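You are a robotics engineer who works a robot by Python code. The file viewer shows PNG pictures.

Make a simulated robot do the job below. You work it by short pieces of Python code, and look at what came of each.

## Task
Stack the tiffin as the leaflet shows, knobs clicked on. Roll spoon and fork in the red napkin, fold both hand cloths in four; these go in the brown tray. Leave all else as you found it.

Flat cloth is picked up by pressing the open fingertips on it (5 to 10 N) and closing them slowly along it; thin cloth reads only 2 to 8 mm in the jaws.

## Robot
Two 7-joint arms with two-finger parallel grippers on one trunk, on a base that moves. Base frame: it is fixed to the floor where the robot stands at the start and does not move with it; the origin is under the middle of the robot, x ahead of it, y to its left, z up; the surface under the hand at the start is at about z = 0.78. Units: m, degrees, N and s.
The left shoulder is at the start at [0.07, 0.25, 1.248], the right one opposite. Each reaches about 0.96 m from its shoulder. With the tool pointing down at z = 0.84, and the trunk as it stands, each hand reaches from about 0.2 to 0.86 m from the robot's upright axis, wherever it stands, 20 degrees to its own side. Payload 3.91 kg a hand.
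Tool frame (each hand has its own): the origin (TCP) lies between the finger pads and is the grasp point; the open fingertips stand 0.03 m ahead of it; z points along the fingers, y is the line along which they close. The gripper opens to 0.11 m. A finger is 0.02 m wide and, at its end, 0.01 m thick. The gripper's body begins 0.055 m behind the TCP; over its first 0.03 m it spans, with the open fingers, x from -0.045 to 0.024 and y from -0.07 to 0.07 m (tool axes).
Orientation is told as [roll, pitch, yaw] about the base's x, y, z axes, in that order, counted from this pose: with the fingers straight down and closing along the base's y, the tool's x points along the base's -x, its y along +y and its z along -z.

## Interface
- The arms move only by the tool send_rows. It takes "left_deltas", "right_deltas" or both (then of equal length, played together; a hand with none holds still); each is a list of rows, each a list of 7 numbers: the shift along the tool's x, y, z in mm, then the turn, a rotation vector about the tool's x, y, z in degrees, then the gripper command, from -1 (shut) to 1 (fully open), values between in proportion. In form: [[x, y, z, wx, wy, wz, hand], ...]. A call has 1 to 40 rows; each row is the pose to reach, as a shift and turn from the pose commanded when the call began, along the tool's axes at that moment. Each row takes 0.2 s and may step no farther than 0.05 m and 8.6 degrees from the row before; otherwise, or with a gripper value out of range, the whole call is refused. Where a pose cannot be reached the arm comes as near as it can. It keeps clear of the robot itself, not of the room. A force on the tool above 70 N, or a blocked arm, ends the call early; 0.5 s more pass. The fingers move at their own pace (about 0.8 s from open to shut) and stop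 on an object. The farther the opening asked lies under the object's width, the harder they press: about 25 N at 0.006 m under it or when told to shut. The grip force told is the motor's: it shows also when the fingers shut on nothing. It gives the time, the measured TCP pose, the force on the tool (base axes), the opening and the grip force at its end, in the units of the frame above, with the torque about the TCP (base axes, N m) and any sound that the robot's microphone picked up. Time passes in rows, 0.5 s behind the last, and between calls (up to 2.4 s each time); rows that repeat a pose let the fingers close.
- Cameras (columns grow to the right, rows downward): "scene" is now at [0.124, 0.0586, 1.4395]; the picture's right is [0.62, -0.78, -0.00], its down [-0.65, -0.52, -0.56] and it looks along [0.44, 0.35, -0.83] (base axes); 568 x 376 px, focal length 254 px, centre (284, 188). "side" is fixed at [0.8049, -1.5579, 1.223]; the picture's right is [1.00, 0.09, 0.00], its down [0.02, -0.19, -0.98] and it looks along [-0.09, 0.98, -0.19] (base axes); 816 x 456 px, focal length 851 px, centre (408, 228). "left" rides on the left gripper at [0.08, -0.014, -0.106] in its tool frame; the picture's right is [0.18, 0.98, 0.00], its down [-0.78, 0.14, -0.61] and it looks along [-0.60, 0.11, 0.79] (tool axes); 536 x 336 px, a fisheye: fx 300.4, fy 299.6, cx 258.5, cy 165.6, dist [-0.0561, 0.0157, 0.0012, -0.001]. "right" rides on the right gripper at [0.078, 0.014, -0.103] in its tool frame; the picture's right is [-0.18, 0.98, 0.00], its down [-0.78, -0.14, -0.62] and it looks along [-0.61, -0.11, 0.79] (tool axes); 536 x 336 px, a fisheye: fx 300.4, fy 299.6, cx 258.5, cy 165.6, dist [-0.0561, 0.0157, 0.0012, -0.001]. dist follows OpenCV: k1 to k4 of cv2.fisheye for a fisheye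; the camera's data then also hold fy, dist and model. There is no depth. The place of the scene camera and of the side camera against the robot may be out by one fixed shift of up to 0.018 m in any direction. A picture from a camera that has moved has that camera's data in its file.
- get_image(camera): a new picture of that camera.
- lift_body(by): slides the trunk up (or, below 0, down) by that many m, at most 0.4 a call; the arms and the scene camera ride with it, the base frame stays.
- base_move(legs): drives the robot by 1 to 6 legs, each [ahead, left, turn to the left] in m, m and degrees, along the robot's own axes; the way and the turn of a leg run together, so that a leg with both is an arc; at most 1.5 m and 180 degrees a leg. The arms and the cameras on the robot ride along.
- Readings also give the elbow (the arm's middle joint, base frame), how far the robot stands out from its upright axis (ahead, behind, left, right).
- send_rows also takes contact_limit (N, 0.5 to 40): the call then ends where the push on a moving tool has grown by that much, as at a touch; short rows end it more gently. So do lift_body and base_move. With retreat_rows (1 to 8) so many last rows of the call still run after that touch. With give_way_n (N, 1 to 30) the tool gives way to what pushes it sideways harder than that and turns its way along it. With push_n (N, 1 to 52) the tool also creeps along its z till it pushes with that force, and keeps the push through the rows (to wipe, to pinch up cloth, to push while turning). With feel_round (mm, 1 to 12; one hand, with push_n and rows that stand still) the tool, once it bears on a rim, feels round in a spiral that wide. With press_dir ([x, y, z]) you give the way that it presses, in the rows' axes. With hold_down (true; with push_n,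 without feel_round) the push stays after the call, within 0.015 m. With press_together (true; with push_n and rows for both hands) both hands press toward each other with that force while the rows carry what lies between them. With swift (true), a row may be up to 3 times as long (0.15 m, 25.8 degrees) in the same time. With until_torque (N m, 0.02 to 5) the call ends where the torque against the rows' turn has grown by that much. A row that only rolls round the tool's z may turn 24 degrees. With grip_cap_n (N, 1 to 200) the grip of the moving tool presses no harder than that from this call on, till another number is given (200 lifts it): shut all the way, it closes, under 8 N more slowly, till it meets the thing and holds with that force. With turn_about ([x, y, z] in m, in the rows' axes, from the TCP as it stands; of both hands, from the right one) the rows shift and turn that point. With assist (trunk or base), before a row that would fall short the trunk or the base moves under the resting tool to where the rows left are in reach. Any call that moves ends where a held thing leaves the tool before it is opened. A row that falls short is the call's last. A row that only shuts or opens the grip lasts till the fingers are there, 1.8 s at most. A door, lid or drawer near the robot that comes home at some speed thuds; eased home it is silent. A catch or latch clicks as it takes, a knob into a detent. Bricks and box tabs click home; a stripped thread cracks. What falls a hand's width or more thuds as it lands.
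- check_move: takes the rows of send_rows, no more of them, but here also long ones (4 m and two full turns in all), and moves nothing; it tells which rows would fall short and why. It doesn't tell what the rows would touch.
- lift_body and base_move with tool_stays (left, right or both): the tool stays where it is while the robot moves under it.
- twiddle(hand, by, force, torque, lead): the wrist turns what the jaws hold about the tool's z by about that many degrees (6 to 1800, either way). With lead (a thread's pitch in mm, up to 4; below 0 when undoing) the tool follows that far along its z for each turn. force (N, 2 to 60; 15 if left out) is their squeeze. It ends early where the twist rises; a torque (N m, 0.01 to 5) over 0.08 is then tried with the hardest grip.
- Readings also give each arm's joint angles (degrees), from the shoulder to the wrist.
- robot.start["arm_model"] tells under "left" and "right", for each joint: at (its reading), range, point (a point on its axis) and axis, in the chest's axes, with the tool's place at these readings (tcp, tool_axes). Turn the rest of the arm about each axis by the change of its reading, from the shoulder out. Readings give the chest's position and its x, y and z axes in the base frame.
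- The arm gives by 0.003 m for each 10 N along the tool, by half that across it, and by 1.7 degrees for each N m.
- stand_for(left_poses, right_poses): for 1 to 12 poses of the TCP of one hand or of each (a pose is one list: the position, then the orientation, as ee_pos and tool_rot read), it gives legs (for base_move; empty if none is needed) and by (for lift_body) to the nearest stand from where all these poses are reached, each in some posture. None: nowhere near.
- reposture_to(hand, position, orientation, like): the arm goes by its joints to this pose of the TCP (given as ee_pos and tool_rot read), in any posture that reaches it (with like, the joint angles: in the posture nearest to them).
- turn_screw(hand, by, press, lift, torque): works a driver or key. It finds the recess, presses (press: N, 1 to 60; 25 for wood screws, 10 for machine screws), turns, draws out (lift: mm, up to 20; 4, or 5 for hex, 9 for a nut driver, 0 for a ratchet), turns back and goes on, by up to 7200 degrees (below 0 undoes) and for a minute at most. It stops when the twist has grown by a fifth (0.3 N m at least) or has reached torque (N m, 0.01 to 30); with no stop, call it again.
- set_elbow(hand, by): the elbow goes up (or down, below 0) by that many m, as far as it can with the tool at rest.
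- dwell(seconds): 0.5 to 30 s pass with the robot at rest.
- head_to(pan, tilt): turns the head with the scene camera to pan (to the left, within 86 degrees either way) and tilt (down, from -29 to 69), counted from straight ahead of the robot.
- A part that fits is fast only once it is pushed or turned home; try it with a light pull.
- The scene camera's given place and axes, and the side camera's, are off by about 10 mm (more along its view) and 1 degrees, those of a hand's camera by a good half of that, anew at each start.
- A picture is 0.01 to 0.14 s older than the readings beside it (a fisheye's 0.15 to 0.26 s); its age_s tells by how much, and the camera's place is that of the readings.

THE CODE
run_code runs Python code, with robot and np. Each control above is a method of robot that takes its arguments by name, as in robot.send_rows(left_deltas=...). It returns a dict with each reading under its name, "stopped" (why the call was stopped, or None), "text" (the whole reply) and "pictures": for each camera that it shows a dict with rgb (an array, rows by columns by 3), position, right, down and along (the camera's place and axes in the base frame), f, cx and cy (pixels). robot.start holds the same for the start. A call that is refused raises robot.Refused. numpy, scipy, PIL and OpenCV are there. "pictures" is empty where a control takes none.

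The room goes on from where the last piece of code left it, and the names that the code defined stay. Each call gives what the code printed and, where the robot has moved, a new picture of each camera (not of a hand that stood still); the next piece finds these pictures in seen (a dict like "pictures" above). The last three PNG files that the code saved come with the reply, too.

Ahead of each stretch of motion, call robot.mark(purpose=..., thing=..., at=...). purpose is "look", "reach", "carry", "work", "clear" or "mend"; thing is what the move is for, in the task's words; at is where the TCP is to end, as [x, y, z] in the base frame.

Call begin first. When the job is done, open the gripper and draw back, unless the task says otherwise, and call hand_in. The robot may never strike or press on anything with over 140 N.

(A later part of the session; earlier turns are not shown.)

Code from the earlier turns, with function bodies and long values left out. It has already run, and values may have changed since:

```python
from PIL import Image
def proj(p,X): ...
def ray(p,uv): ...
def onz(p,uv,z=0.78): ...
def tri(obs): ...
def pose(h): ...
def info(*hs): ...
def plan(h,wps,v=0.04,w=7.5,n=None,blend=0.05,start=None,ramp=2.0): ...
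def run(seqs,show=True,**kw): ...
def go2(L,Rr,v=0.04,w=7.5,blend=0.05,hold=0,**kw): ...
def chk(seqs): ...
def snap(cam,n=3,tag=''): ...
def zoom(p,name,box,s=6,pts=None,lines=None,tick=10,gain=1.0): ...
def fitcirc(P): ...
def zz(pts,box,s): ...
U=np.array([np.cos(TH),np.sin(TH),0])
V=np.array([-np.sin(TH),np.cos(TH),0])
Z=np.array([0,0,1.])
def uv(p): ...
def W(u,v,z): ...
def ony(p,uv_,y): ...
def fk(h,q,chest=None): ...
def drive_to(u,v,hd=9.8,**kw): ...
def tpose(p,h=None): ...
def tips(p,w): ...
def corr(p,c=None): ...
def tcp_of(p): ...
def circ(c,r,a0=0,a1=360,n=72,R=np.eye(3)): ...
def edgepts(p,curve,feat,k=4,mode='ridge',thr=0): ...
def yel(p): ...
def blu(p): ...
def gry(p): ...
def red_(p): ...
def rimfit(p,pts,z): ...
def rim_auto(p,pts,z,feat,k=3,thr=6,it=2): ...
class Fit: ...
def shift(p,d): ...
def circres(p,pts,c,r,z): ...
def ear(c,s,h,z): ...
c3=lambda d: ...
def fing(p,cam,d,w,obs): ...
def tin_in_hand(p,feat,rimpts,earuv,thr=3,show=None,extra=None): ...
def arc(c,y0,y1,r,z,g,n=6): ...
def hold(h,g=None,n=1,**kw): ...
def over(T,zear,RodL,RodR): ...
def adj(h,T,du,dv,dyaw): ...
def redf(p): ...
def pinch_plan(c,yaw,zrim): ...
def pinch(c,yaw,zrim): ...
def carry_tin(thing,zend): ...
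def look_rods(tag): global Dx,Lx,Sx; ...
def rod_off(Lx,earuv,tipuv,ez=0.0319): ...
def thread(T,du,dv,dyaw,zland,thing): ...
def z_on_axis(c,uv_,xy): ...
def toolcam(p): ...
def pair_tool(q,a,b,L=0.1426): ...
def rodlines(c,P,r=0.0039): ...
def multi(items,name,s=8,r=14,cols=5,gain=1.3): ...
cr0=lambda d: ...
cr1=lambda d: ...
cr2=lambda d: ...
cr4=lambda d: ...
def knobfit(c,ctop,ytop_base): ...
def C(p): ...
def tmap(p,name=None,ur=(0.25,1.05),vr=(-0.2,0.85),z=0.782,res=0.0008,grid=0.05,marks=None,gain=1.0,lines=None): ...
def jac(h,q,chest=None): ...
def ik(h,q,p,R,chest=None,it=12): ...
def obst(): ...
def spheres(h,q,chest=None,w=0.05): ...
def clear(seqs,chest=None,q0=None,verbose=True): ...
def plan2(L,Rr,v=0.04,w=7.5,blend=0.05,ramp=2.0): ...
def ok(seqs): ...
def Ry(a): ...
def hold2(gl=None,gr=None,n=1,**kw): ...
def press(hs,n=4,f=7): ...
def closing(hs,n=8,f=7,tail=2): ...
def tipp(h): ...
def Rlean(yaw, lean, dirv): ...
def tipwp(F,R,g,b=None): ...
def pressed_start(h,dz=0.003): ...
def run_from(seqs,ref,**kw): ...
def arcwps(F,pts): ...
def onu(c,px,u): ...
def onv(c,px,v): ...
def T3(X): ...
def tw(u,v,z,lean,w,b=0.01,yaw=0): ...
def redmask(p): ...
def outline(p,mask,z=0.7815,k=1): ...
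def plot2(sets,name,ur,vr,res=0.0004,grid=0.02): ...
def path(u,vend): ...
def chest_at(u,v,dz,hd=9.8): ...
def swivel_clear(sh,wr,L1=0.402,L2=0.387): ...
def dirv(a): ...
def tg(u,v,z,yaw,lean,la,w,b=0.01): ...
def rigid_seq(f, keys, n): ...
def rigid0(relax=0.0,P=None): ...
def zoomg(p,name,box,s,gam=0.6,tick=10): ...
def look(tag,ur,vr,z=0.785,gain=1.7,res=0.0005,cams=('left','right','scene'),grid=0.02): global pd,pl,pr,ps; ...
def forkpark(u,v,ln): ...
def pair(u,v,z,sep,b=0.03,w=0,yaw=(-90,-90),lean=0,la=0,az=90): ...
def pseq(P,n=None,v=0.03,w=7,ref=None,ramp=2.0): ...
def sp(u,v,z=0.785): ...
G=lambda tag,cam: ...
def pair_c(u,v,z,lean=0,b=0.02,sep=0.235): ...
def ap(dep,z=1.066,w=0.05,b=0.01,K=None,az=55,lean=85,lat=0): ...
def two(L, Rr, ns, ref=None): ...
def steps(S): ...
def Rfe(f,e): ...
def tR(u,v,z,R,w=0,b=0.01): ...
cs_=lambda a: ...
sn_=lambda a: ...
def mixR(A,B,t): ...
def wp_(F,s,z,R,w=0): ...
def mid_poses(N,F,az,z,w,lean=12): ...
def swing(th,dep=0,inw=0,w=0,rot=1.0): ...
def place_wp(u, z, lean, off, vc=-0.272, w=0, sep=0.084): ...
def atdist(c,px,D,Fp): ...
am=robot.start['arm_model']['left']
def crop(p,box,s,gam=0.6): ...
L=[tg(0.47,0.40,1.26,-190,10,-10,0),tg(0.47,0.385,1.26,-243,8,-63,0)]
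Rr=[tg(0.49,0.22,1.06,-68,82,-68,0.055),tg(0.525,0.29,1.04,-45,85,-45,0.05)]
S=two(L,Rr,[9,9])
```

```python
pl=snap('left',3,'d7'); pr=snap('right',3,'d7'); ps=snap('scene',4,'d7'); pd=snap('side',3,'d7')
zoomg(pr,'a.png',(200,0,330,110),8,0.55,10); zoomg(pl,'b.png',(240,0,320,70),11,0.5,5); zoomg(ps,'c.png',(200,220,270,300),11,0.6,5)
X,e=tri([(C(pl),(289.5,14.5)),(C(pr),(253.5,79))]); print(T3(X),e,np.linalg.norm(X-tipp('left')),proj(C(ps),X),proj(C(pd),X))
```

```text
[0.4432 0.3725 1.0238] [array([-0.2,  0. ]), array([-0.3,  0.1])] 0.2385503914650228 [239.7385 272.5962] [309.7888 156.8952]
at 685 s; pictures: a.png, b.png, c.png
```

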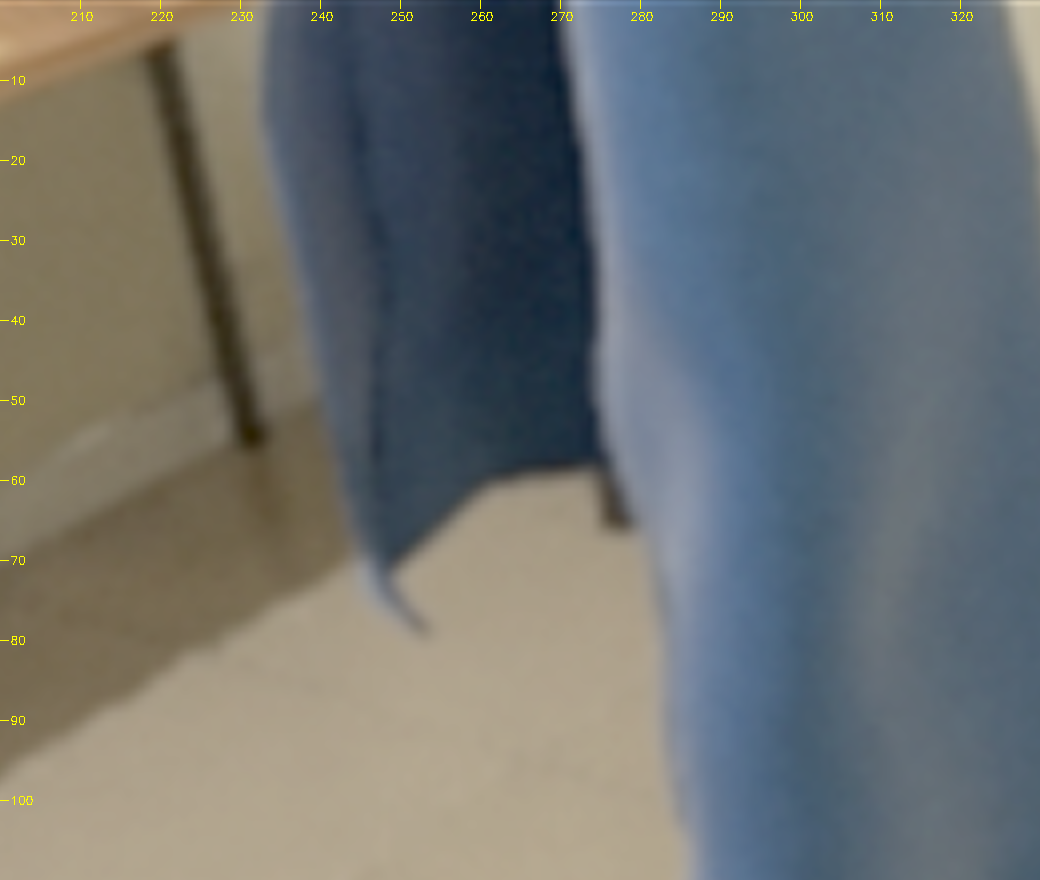

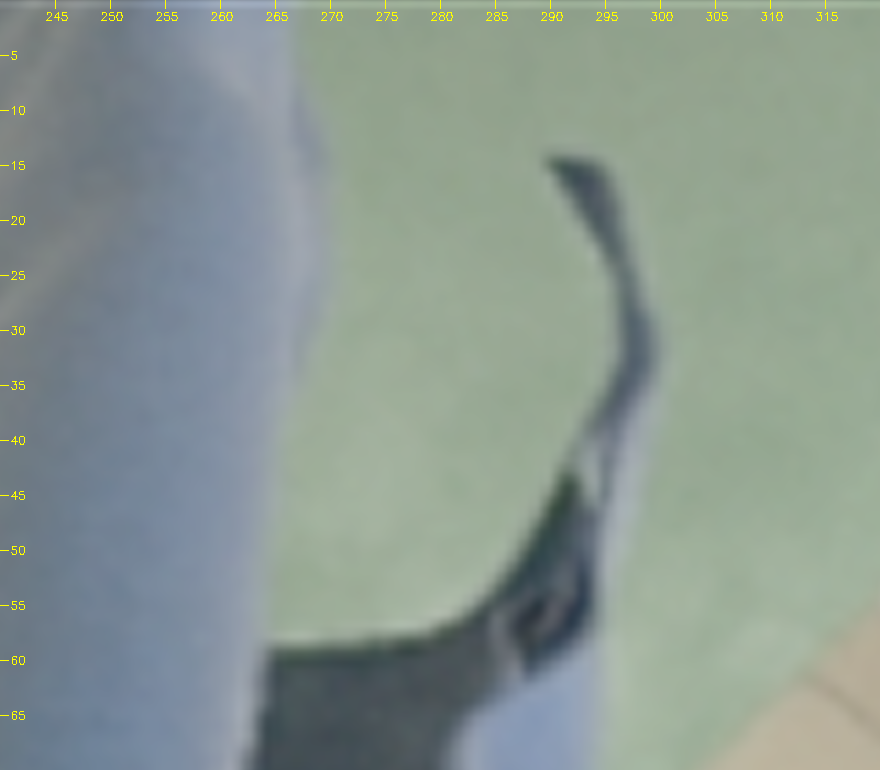

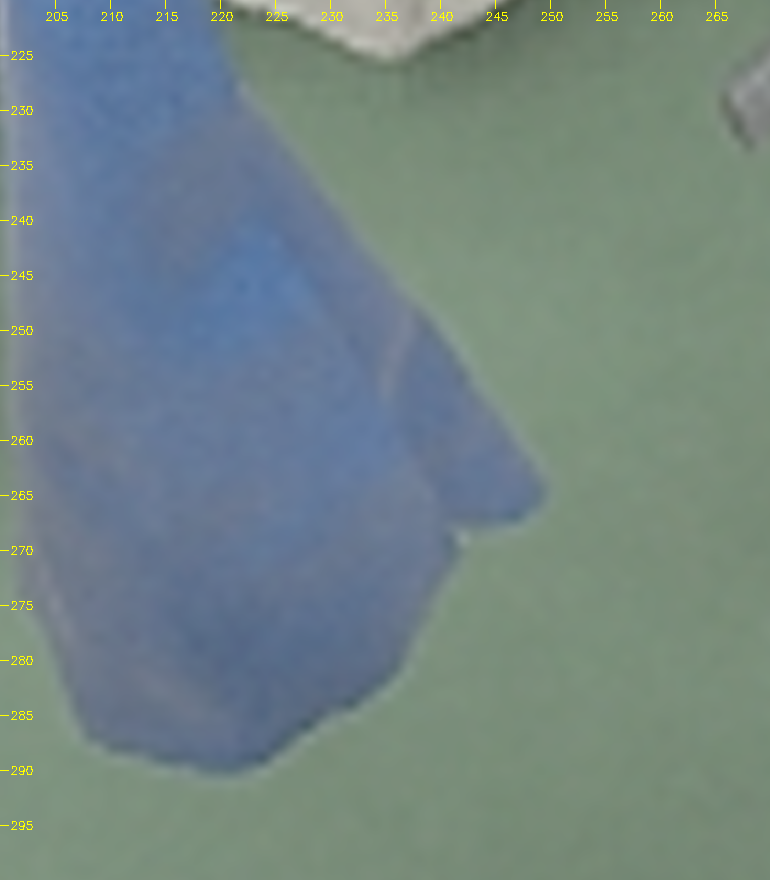

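```python
K=X.copy()
for px in [(289.5,14.5),(295,24),(298,33),(290,47),(280,58),(265,59)]: print('edge',px,T3(onz(C(pl),px,1.024)))
for px in [(268,20),(266,35),(264,55)]: print('body',px,T3(onz(C(pl),px,1.035)))
for a,b in [((296,28),(247,72)),((280,58),(261,60))]:
    Y,e=tri([(C(pl),a),(C(pr),b)]); print(T3(Y),e)
print(T3(C(pr)['position']))
for px in [(274,20),(275,50),(281,70),(284,100)]:
    d=ray(C(pr),px); print(px, np.degrees(np.arctan2(d@V,d@U)), T3(onz(C(pr),px,1.035)))
```

```text
edge (289.5, 14.5) [0.443  0.3722 1.024 ]
edge (295, 24) [0.4298 0.3776 1.024 ]
edge (298, 33) [0.4191 0.3845 1.024 ]
edge (290, 47) [0.4139 0.4059 1.024 ]
edge (280, 58) [0.4134 0.4261 1.024 ]
edge (265, 59) [0.4273 0.4394 1.024 ]
body (268, 20) [0.4602 0.3916 1.035 ]
body (266, 35) [0.4498 0.4086 1.035 ]
body (264, 55) [0.4348 0.4316 1.035 ]
[0.4254 0.3813 1.0236] [array([-0.2,  0. ]), array([-0.2,  0.1])]
[0.4079 0.4252 1.0163] [array([ 3.5, -0.5]), array([ 4.1, -0.9])]
[0.635  0.2108 1.1451]
(274, 20) 133.56259022611545 [0.3536 0.5067 1.035 ]
(275, 50) 134.35733470561314 [0.434  0.4164 1.035 ]
(281, 70) 133.80000307906803 [0.4714 0.3814 1.035 ]
(284, 100) 134.1385679137439 [0.5063 0.3434 1.035 ]
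at 685 s; pictures: none, as the robot has not moved
```

```python
Rr=[ap(-0.045,z=1.037,w=0.032,K=K,az=146,lat=0.004,b=0.02),ap(0.022,z=1.036,w=0.03,K=K,az=148,lat=0.0035)]
S={'right':plan('right',Rr,v=0.02)}; steps(S)
robot.mark(purpose='reach',thing='blue hand cloth second corner',at=Rr[-1][0].tolist())
if ok(S):
    run(S)
    pl=snap('left',2,'d8'); pr=snap('right',2,'d8'); ps=snap('scene',4,'d8')
    zoomg(ps,'a.png',(190,200,310,310),8,0.6,10); zoomg(pr,'b.png',(160,20,370,220),5,0.55,10); zoomg(pl,'c.png',(220,0,340,100),9,0.5,10)
```

```text
right n 9 max step 0.02 3.0
clear {('right', 'leaflet'): (0.069, 0, 10)} ik err 0.0001 {'right': array([  57.,   14.,  -90.,   78.,  -33.,   79., -103.])}
every row is in reach
t 688.1 stopped: None
   > right joints allow a turn about the tool's z of: [310.0, -80.0]
right p [0.3798, 0.4356, 1.038] rot [-0.4, 84.8, -22.5] F [0.3, 0.1, 0.1] T [0.04, 0.03, -0.01] w 0.0296 gf 0.1 
    q [57.0, 14.2, -89.9, 78.8, -33.5, 79.2, -102.8] elbow [0.4571, 0.0171, 1.1529]
at 689 s; pictures: scene, right, side, a.png, b.png, c.png
```

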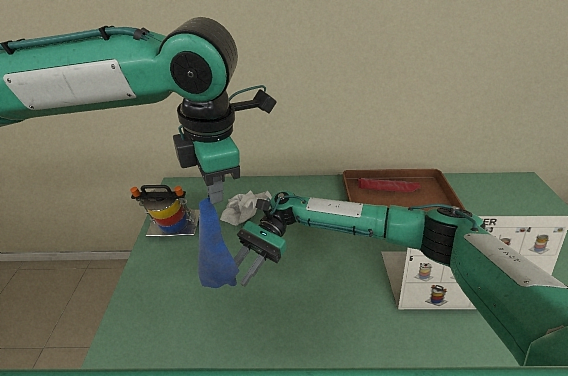

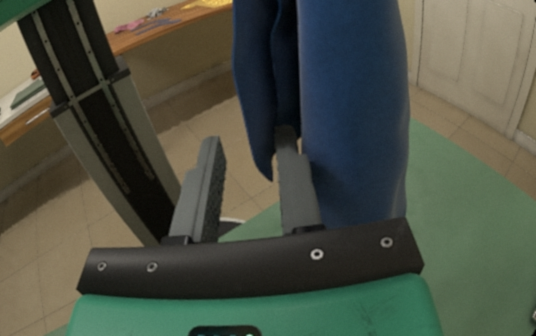

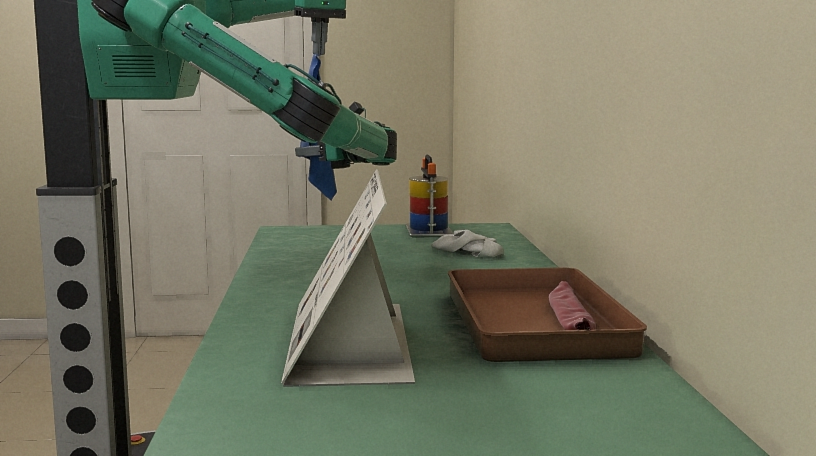

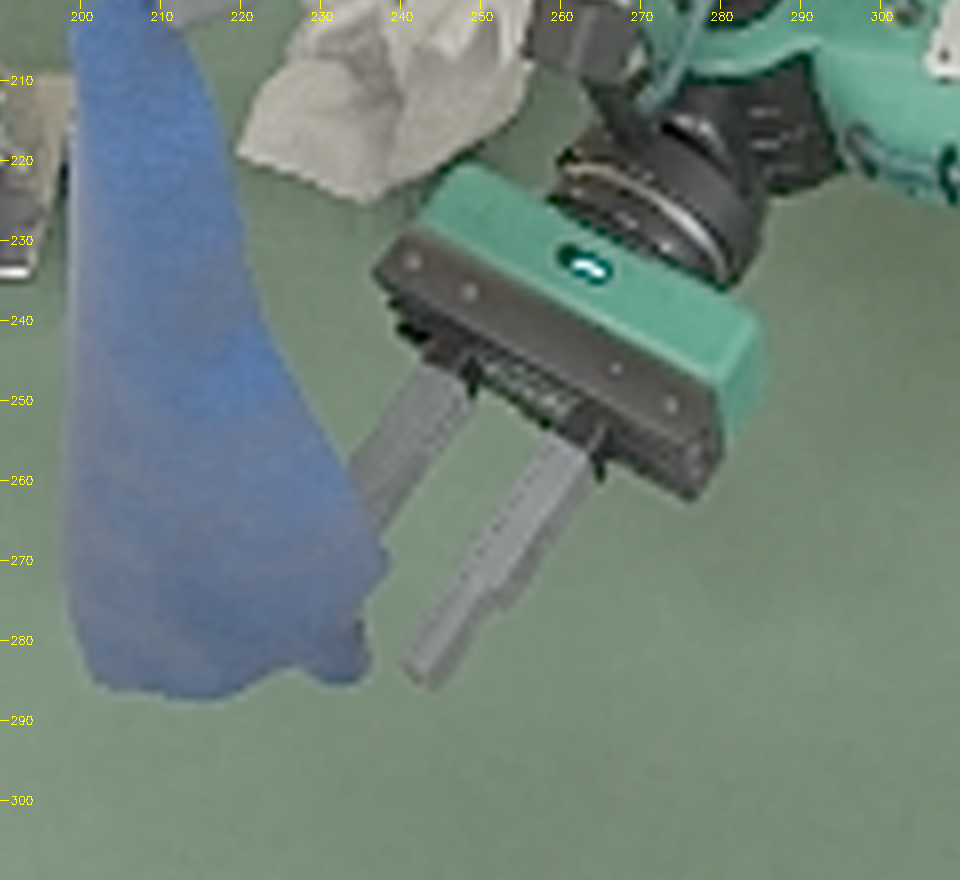

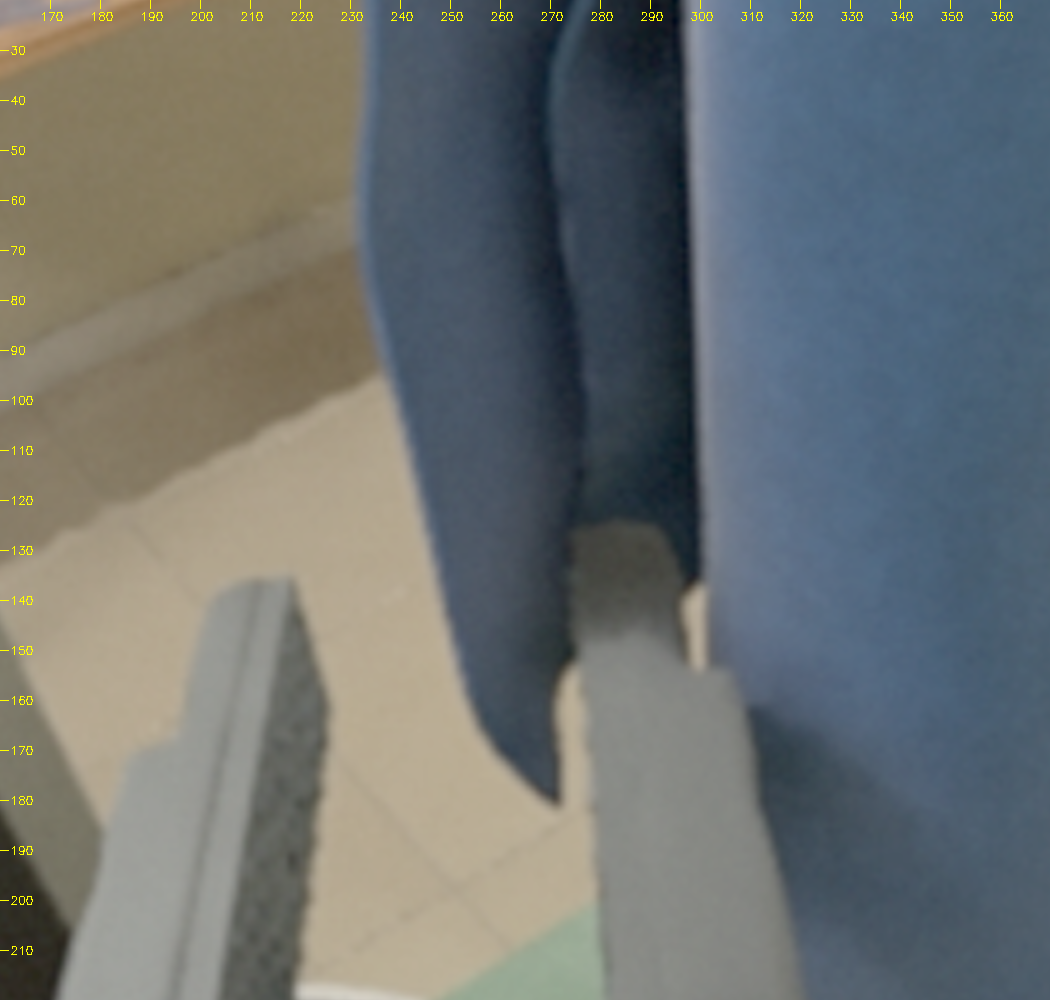

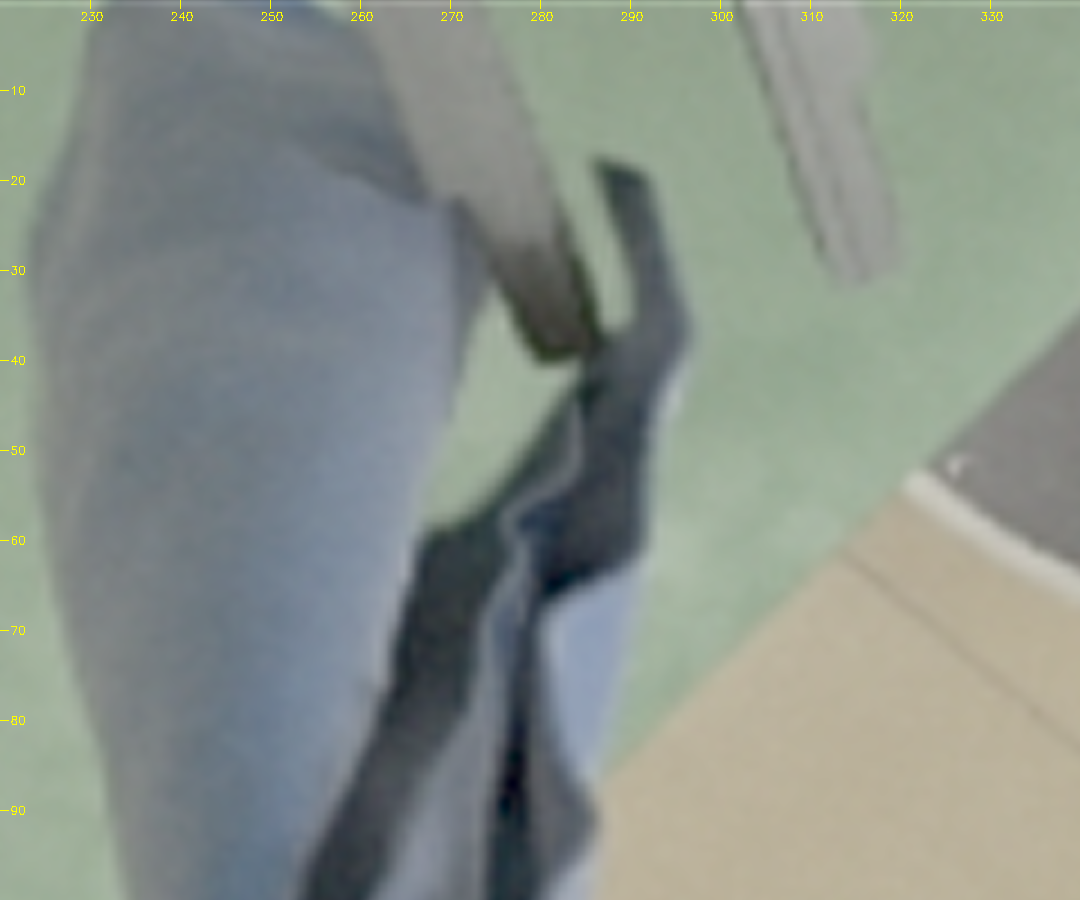

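```python
w1=ap(0.019,z=1.036,w=0.02,K=K,az=148,lat=0.003); w2=ap(0.019,z=1.036,w=0,K=K,az=148,lat=0.001)
robot.mark(purpose='work',thing='blue hand cloth second corner',at=w2[0].tolist())
run({'right':[w1[:3],(w2[0],w2[1],-0.85),w2[:3],w2[:3]]})
pl=snap('left',2,'d9'); pr=snap('right',2,'d9'); ps=snap('scene',4,'d9')
zoomg(ps,'a.png',(190,200,310,310),8,0.6,10); zoomg(pr,'b.png',(160,20,370,220),5,0.55,10); zoomg(pl,'c.png',(220,0,340,100),9,0.5,10)
```

```text
t 690.0 stopped: None
   > right joints allow a turn about the tool's z of: [310.0, -80.0]
right p [0.3834, 0.4375, 1.0384] rot [3.5, 85.1, -18.7] F [0.3, -0.1, 0.0] T [0.05, 0.04, -0.03] w 0.002 gf 18.4 
    q [56.9, 13.8, -89.5, 77.9, -33.3, 79.9, -103.2] elbow [0.4572, 0.02, 1.1529]
at 691 s; pictures: scene, right, side, a.png, b.png, c.png
```

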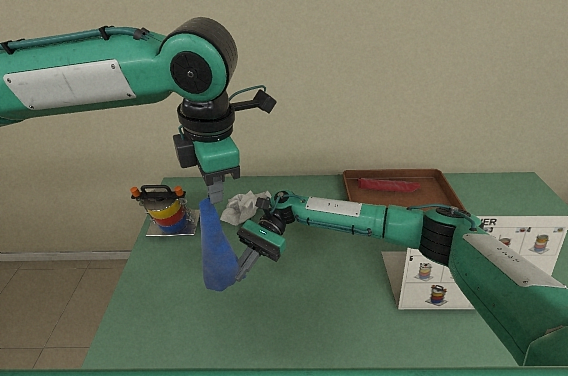

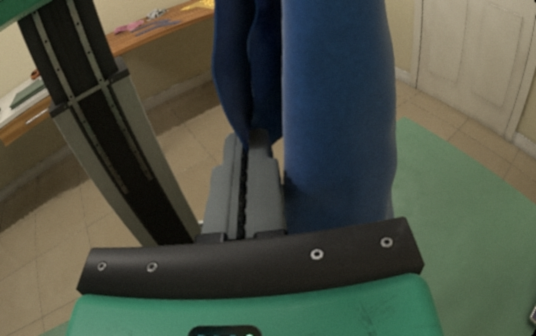

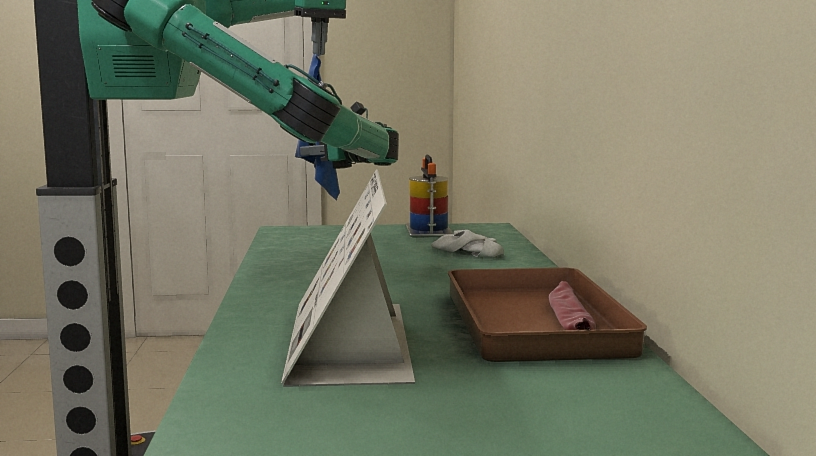

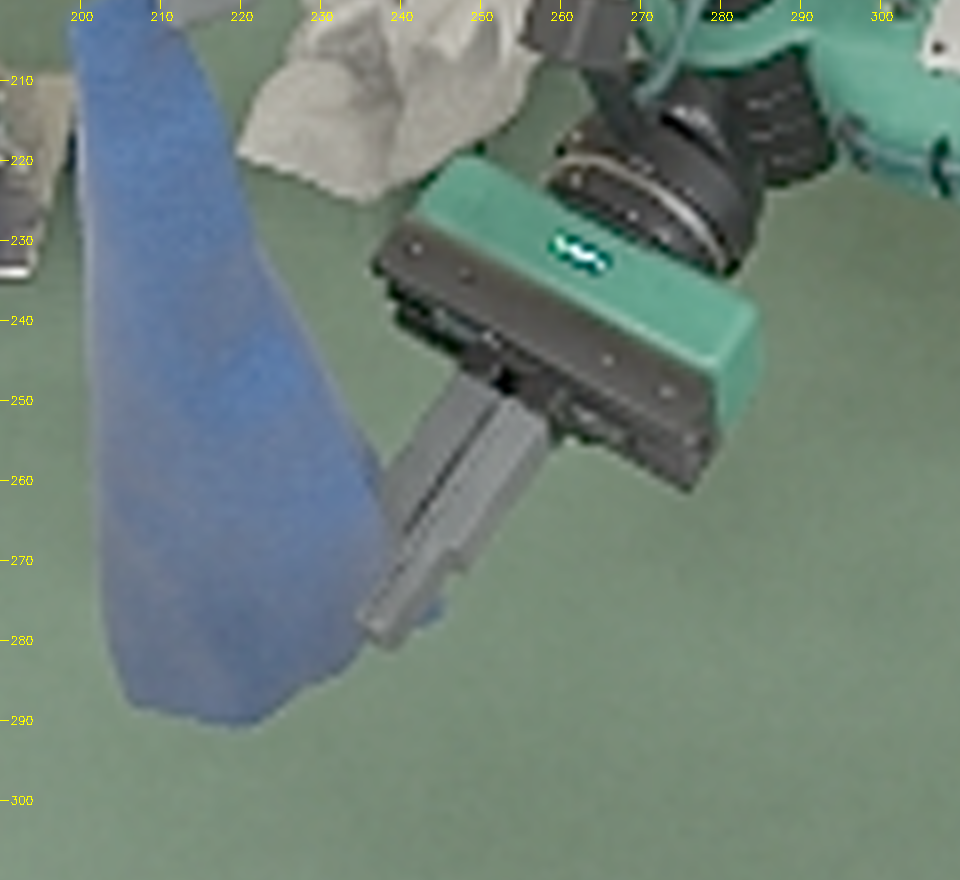

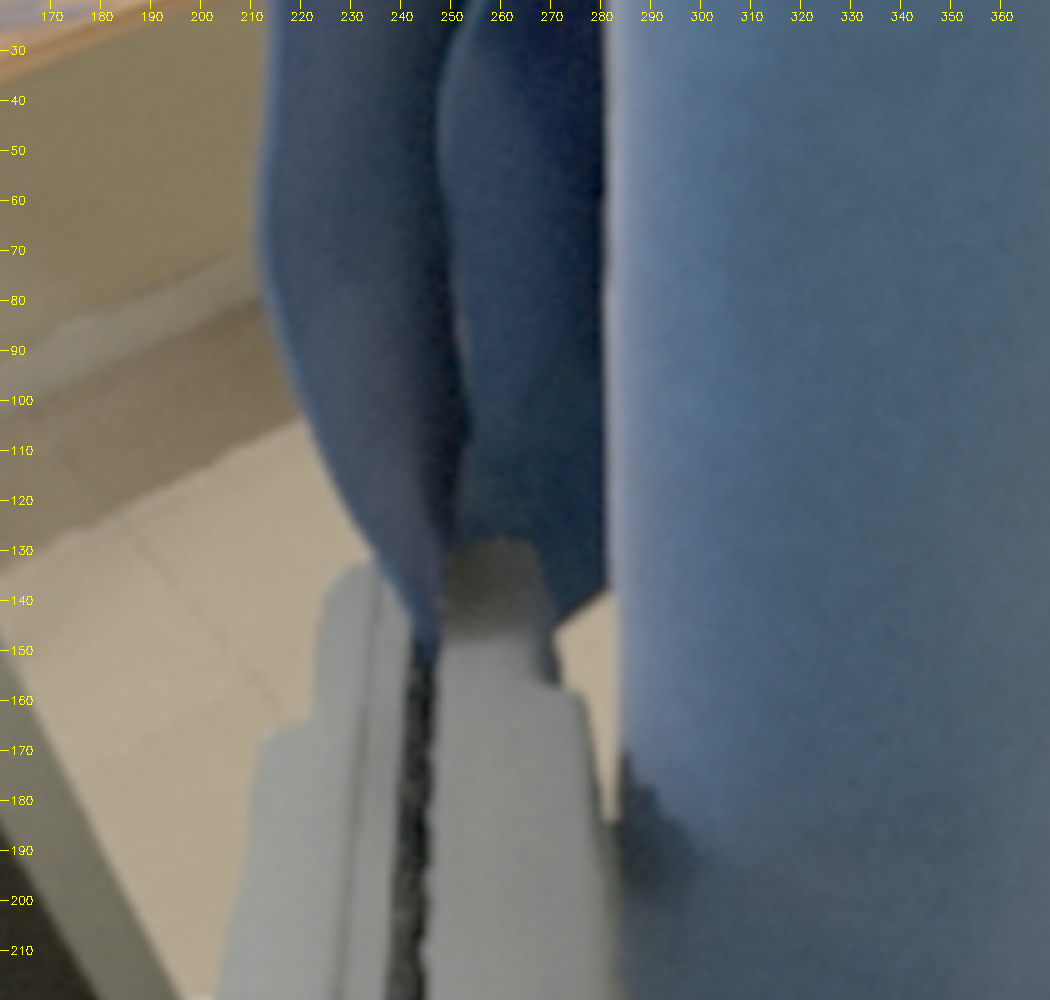

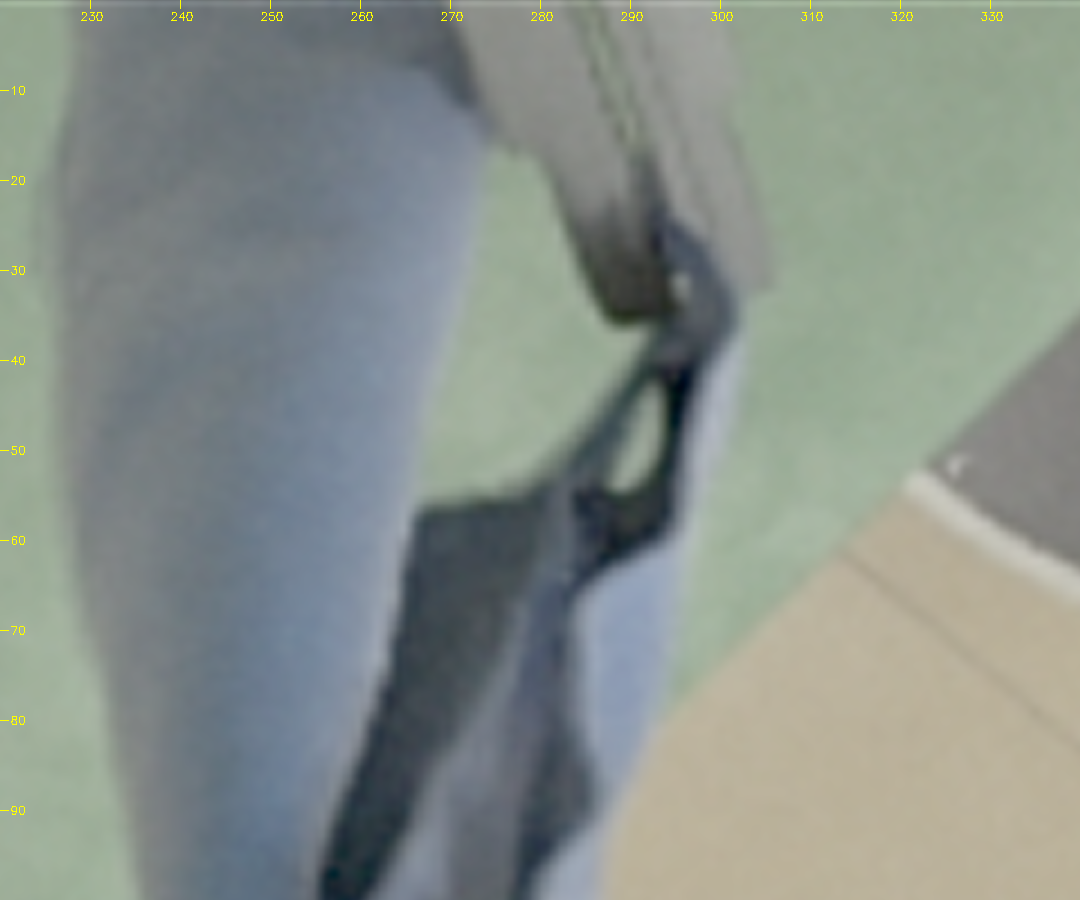

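```python
RL=Rfe(U*np.cos(np.radians(18))-Z*np.sin(np.radians(18)), -V*np.cos(np.radians(40))-Z*np.sin(np.radians(40)))
RR18=Rlean(-90,18,dirv(-90))
R0=pose('left')[1]
L=[tR(0.50,0.41,1.215,mixR(R0,RL,0.38)),tR(0.56,0.41,1.15,mixR(R0,RL,0.7)),tR(0.692,0.40,1.064,RL)]
Rr=[tg(0.455,0.295,1.05,-62,84,-62,0),tg(0.51,0.225,1.065,-86,72,-86,0),tR(0.68,0.175,1.066,RR18)]
S=two(L,Rr,[8,6,9]); steps(S)
robot.mark(purpose='carry',thing='blue hand cloth',at=Rr[-1][0].tolist())
if ok(S):
    run(S)
    pl=snap('left',2,'d10'); pr=snap('right',2,'d10'); ps=snap('scene',4,'d10'); pd=snap('side',3,'d10')
    zoomg(ps,'a.png',(190,140,360,280),6.5,0.6,10)
```

```text
left n 23 max step 0.021 8.5
right n 23 max step 0.025 8.6
[0.228, 0.225, 0.221, 0.217, 0.213, 0.21, 0.208, 0.206, 0.205, 0.205, 0.205, 0.207, 0.209, 0.21, 0.211, 0.212, 0.214, 0.216, 0.218, 0.221, 0.223, 0.225, 0.225]
clear {('right', 'leaflet'): (0.087, 8, 12)} ik err 0.0081 {'left': array([ 49.,  39., -81., 117., -18., -76., -41.]), 'right': array([ 101.,   29., -120.,   91.,  -68.,   51.,  -40.])}
left hand would fall short: row 11, 12 (row 11: joint 4 at its end (1 is at the shoulder); short by 0.005 m and 3.0 degrees; another posture of the arm reaches the last pose; with assist the robot looks for a place from which the rows are in reach)
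at 691 s; pictures: scene, side
```

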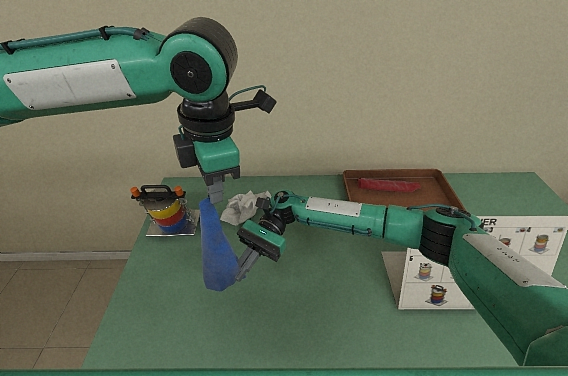

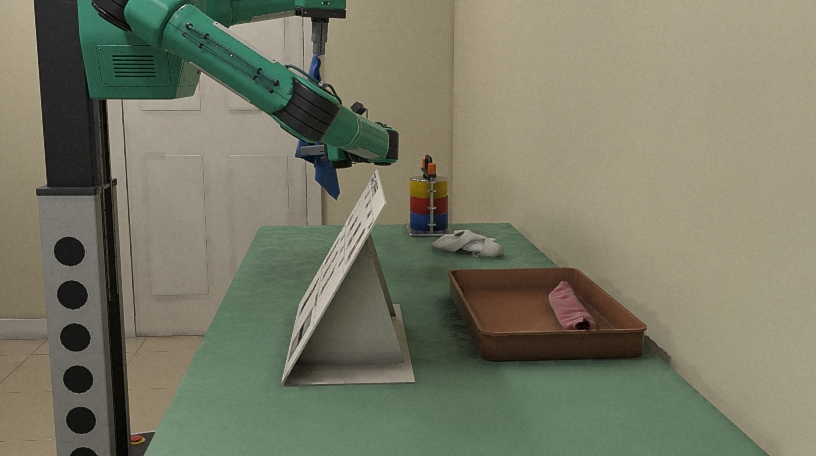

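```python
L=[tg(0.515,0.41,1.21,-188,12,180,0),tg(0.59,0.41,1.145,-150,32,180,0),tR(0.692,0.40,1.064,RL)]
Rr=[tg(0.465,0.295,1.05,-62,84,-62,0),tg(0.535,0.225,1.065,-86,72,-86,0),tR(0.68,0.175,1.066,RR18)]
S=two(L,Rr,[9,7,9]); steps(S)
if ok(S):
    run(S)
    pl=snap('left',2,'d10'); pr=snap('right',2,'d10'); ps=snap('scene',4,'d10'); pd=snap('side',3,'d10')
    zoomg(ps,'a.png',(190,140,360,280),6.5,0.6,10)
```

```text
left n 25 max step 0.017 7.5
right n 25 max step 0.02 8.6
[0.227, 0.224, 0.22, 0.216, 0.212, 0.209, 0.207, 0.205, 0.204, 0.203, 0.202, 0.203, 0.204, 0.206, 0.208, 0.209, 0.211, 0.213, 0.215, 0.217, 0.22, 0.222, 0.224, 0.225, 0.225]
clear {('right', 'leaflet'): (0.08, 10, 12)} ik err 0.0001 {'left': array([  67.,   39., -103.,  117.,  -13.,  -80.,  -26.]), 'right': array([ 100.,   30., -119.,   91.,  -69.,   52.,  -40.])}
every row is in reach
t 697.2 stopped: None
   > left joints allow a turn about the tool's z of: [180.0, -290.0]
   > right joints allow a turn about the tool's z of: [230.0, -130.0]
left p [0.5856, 0.5056, 1.0729] rot [67.5, 36.2, -94.1] F [0.7, -0.1, 1.1] T [-0.01, 0.18, 0.03] w 0.002 gf 24.5 
    q [67.1, 38.5, -102.7, 117.1, -13.1, -80.7, -25.9] elbow [0.2951, 0.8141, 1.236]
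right p [0.6406, 0.2794, 1.0961] rot [-0.1, 17.9, -80.5] F [0.3, 0.0, 0.0] T [0.03, 0.04, 0.02] w 0.002 gf 17.7 
    q [101.6, 29.8, -120.0, 92.4, -68.0, 51.0, -38.8] elbow [0.4949, -0.0828, 1.429]
at 700 s; pictures: scene, right, left, side, a.png
```

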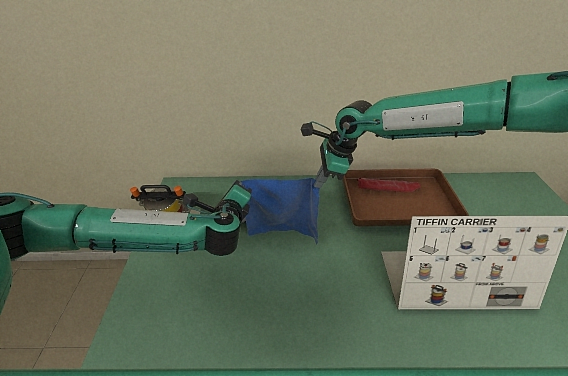

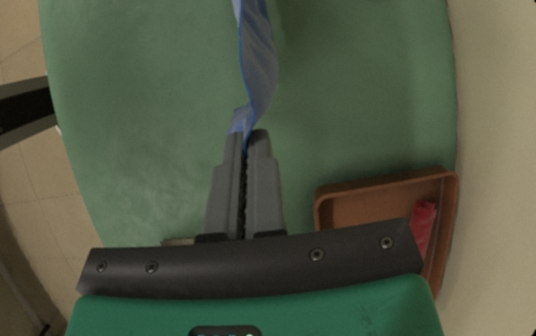

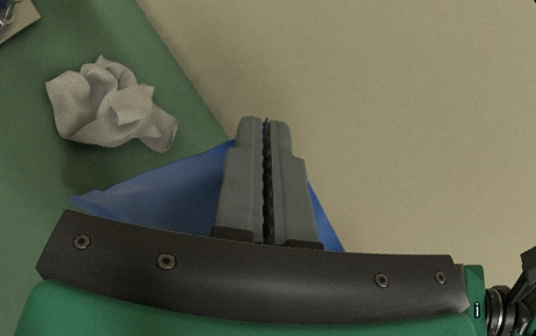

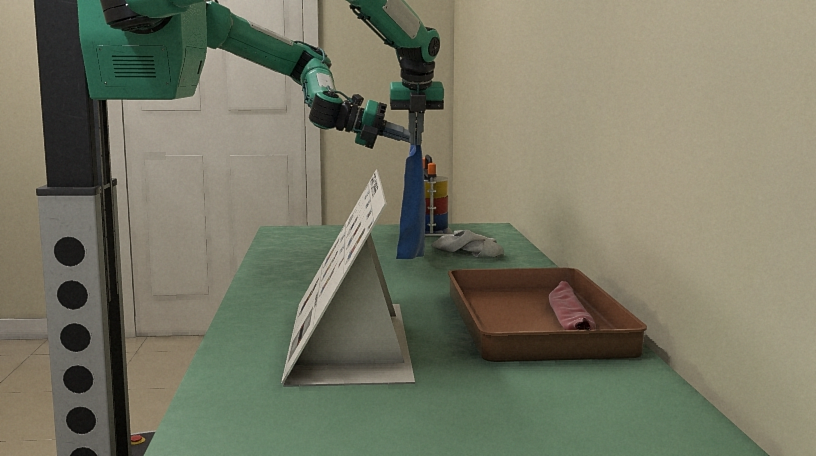

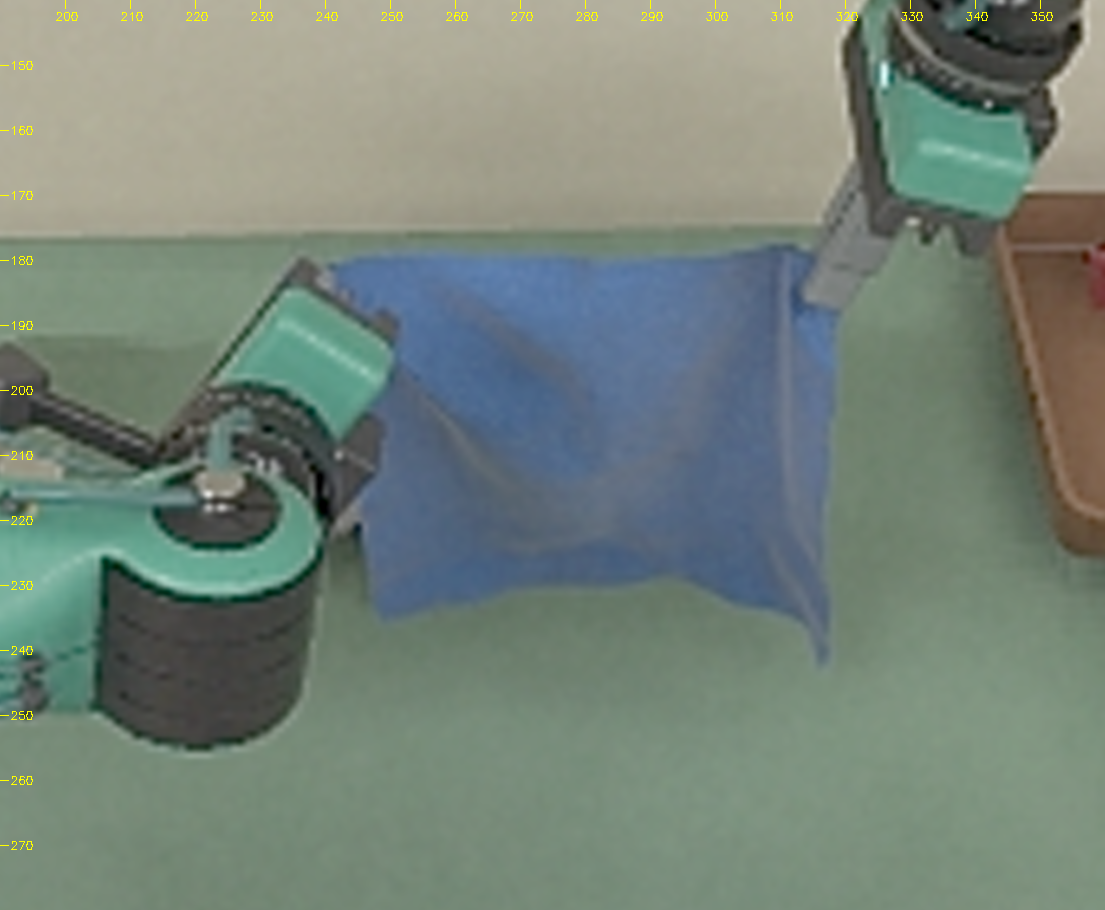

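```python
ps=snap('scene',4,'d10'); pd=snap('side',3,'d10'); pr=snap('right',2,'d10')
Image.fromarray(np.hstack([crop(G(t,'scene'),(215,160,345,260),5) for t in('c15','d10')])).save('a.png')
Image.fromarray(np.hstack([crop(G(t,'side'),(375,120,445,275),6) for t in('c15','d10')])).save('b.png')
Image.fromarray(np.hstack([crop(G(t,'scene'),(195,190,365,340),4) for t in('c16','c17')])).save('c.png')
print(np.linalg.norm(tipp('left')-tipp('right')))
```

```text
0.2233674396430865
at 700 s; pictures: a.png, b.png, c.png
```

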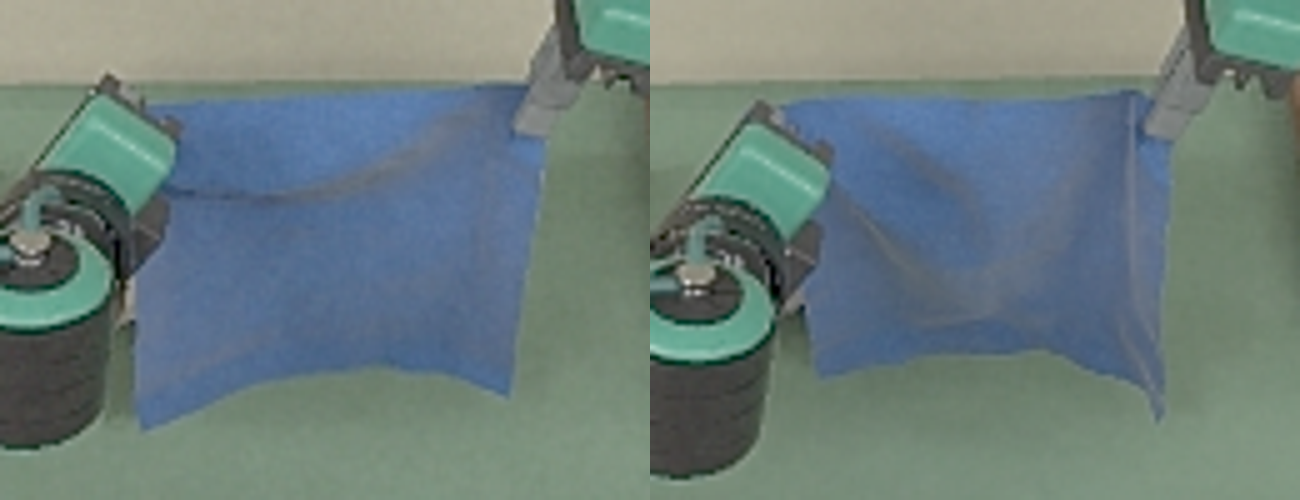

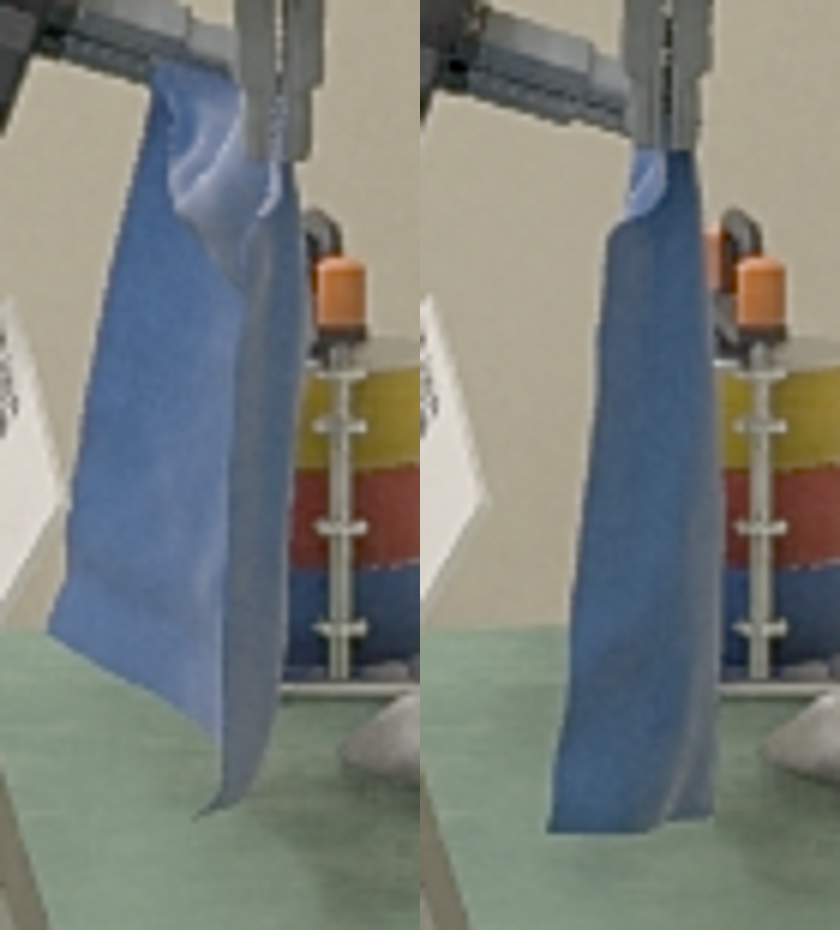

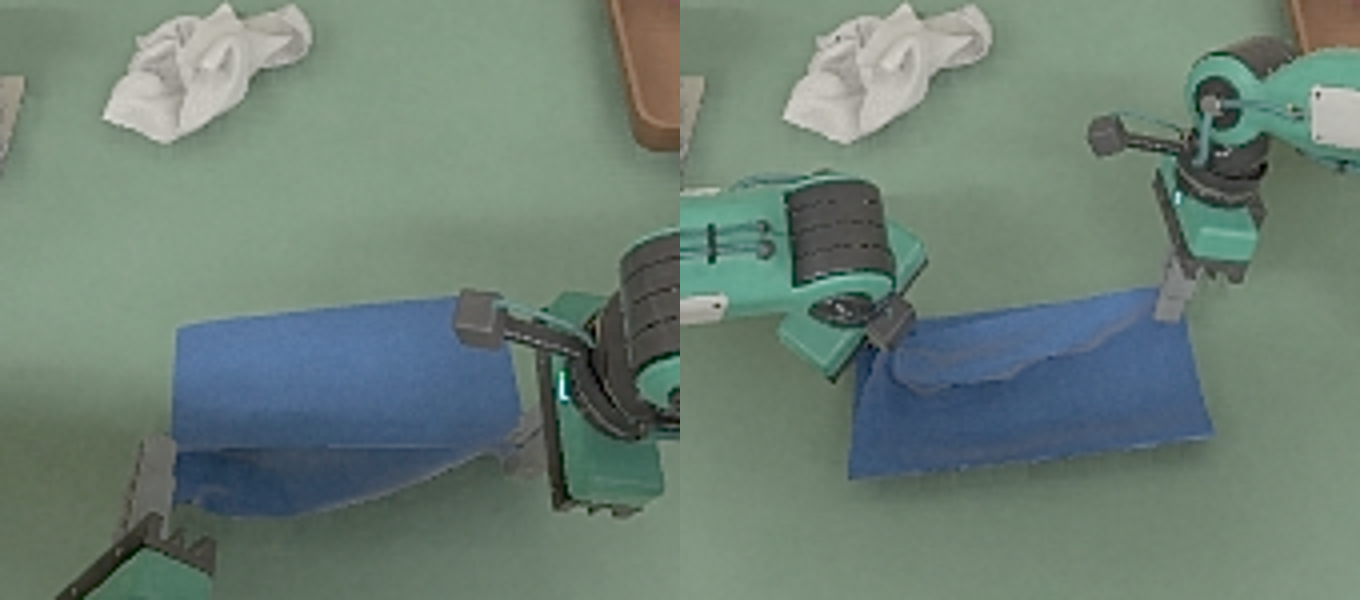

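```python
robot.mark(purpose='work',thing='blue hand cloth',at=tR(0.68,0.16,1.066,RR18)[0].tolist())
S={'right':plan('right',[tR(0.68,0.160,1.066,RR18)],n=3)}
run(S,contact_limit=2.5); print(np.linalg.norm(tipp('left')-tipp('right'))); info('left')
ps=snap('scene',4,'d11'); pd=snap('side',3,'d11'); pr=snap('right',2,'d11')
Image.fromarray(np.hstack([crop(ps,(215,160,345,260),6),crop(pd,(375,120,445,270),4)])).save('a.png')
```

```text
t 700.6 stopped: None
   > right joints allow a turn about the tool's z of: [230.0, -130.0]
right p [0.6444, 0.2649, 1.0936] rot [-0.1, 18.0, -80.1] F [0.0, 1.0, -0.2] T [-0.01, 0.02, 0.02] w 0.002 gf 18.0 
    q [101.2, 31.5, -119.9, 92.3, -67.9, 51.6, -41.0] elbow [0.4919, -0.0939, 1.425]
0.23777743668012627
left p [0.5857, 0.5053, 1.073] rot [67.5, 36.2, -94.2] F [0.5, -0.9, 1.2] T [-0.01, 0.18, 0.02] w 0.002 gf 25.1 
    q [67.1, 38.5, -102.7, 117.1, -13.1, -80.7, -25.9] elbow [0.2951, 0.8141, 1.236]
at 702 s; pictures: scene, right, side, a.png
```

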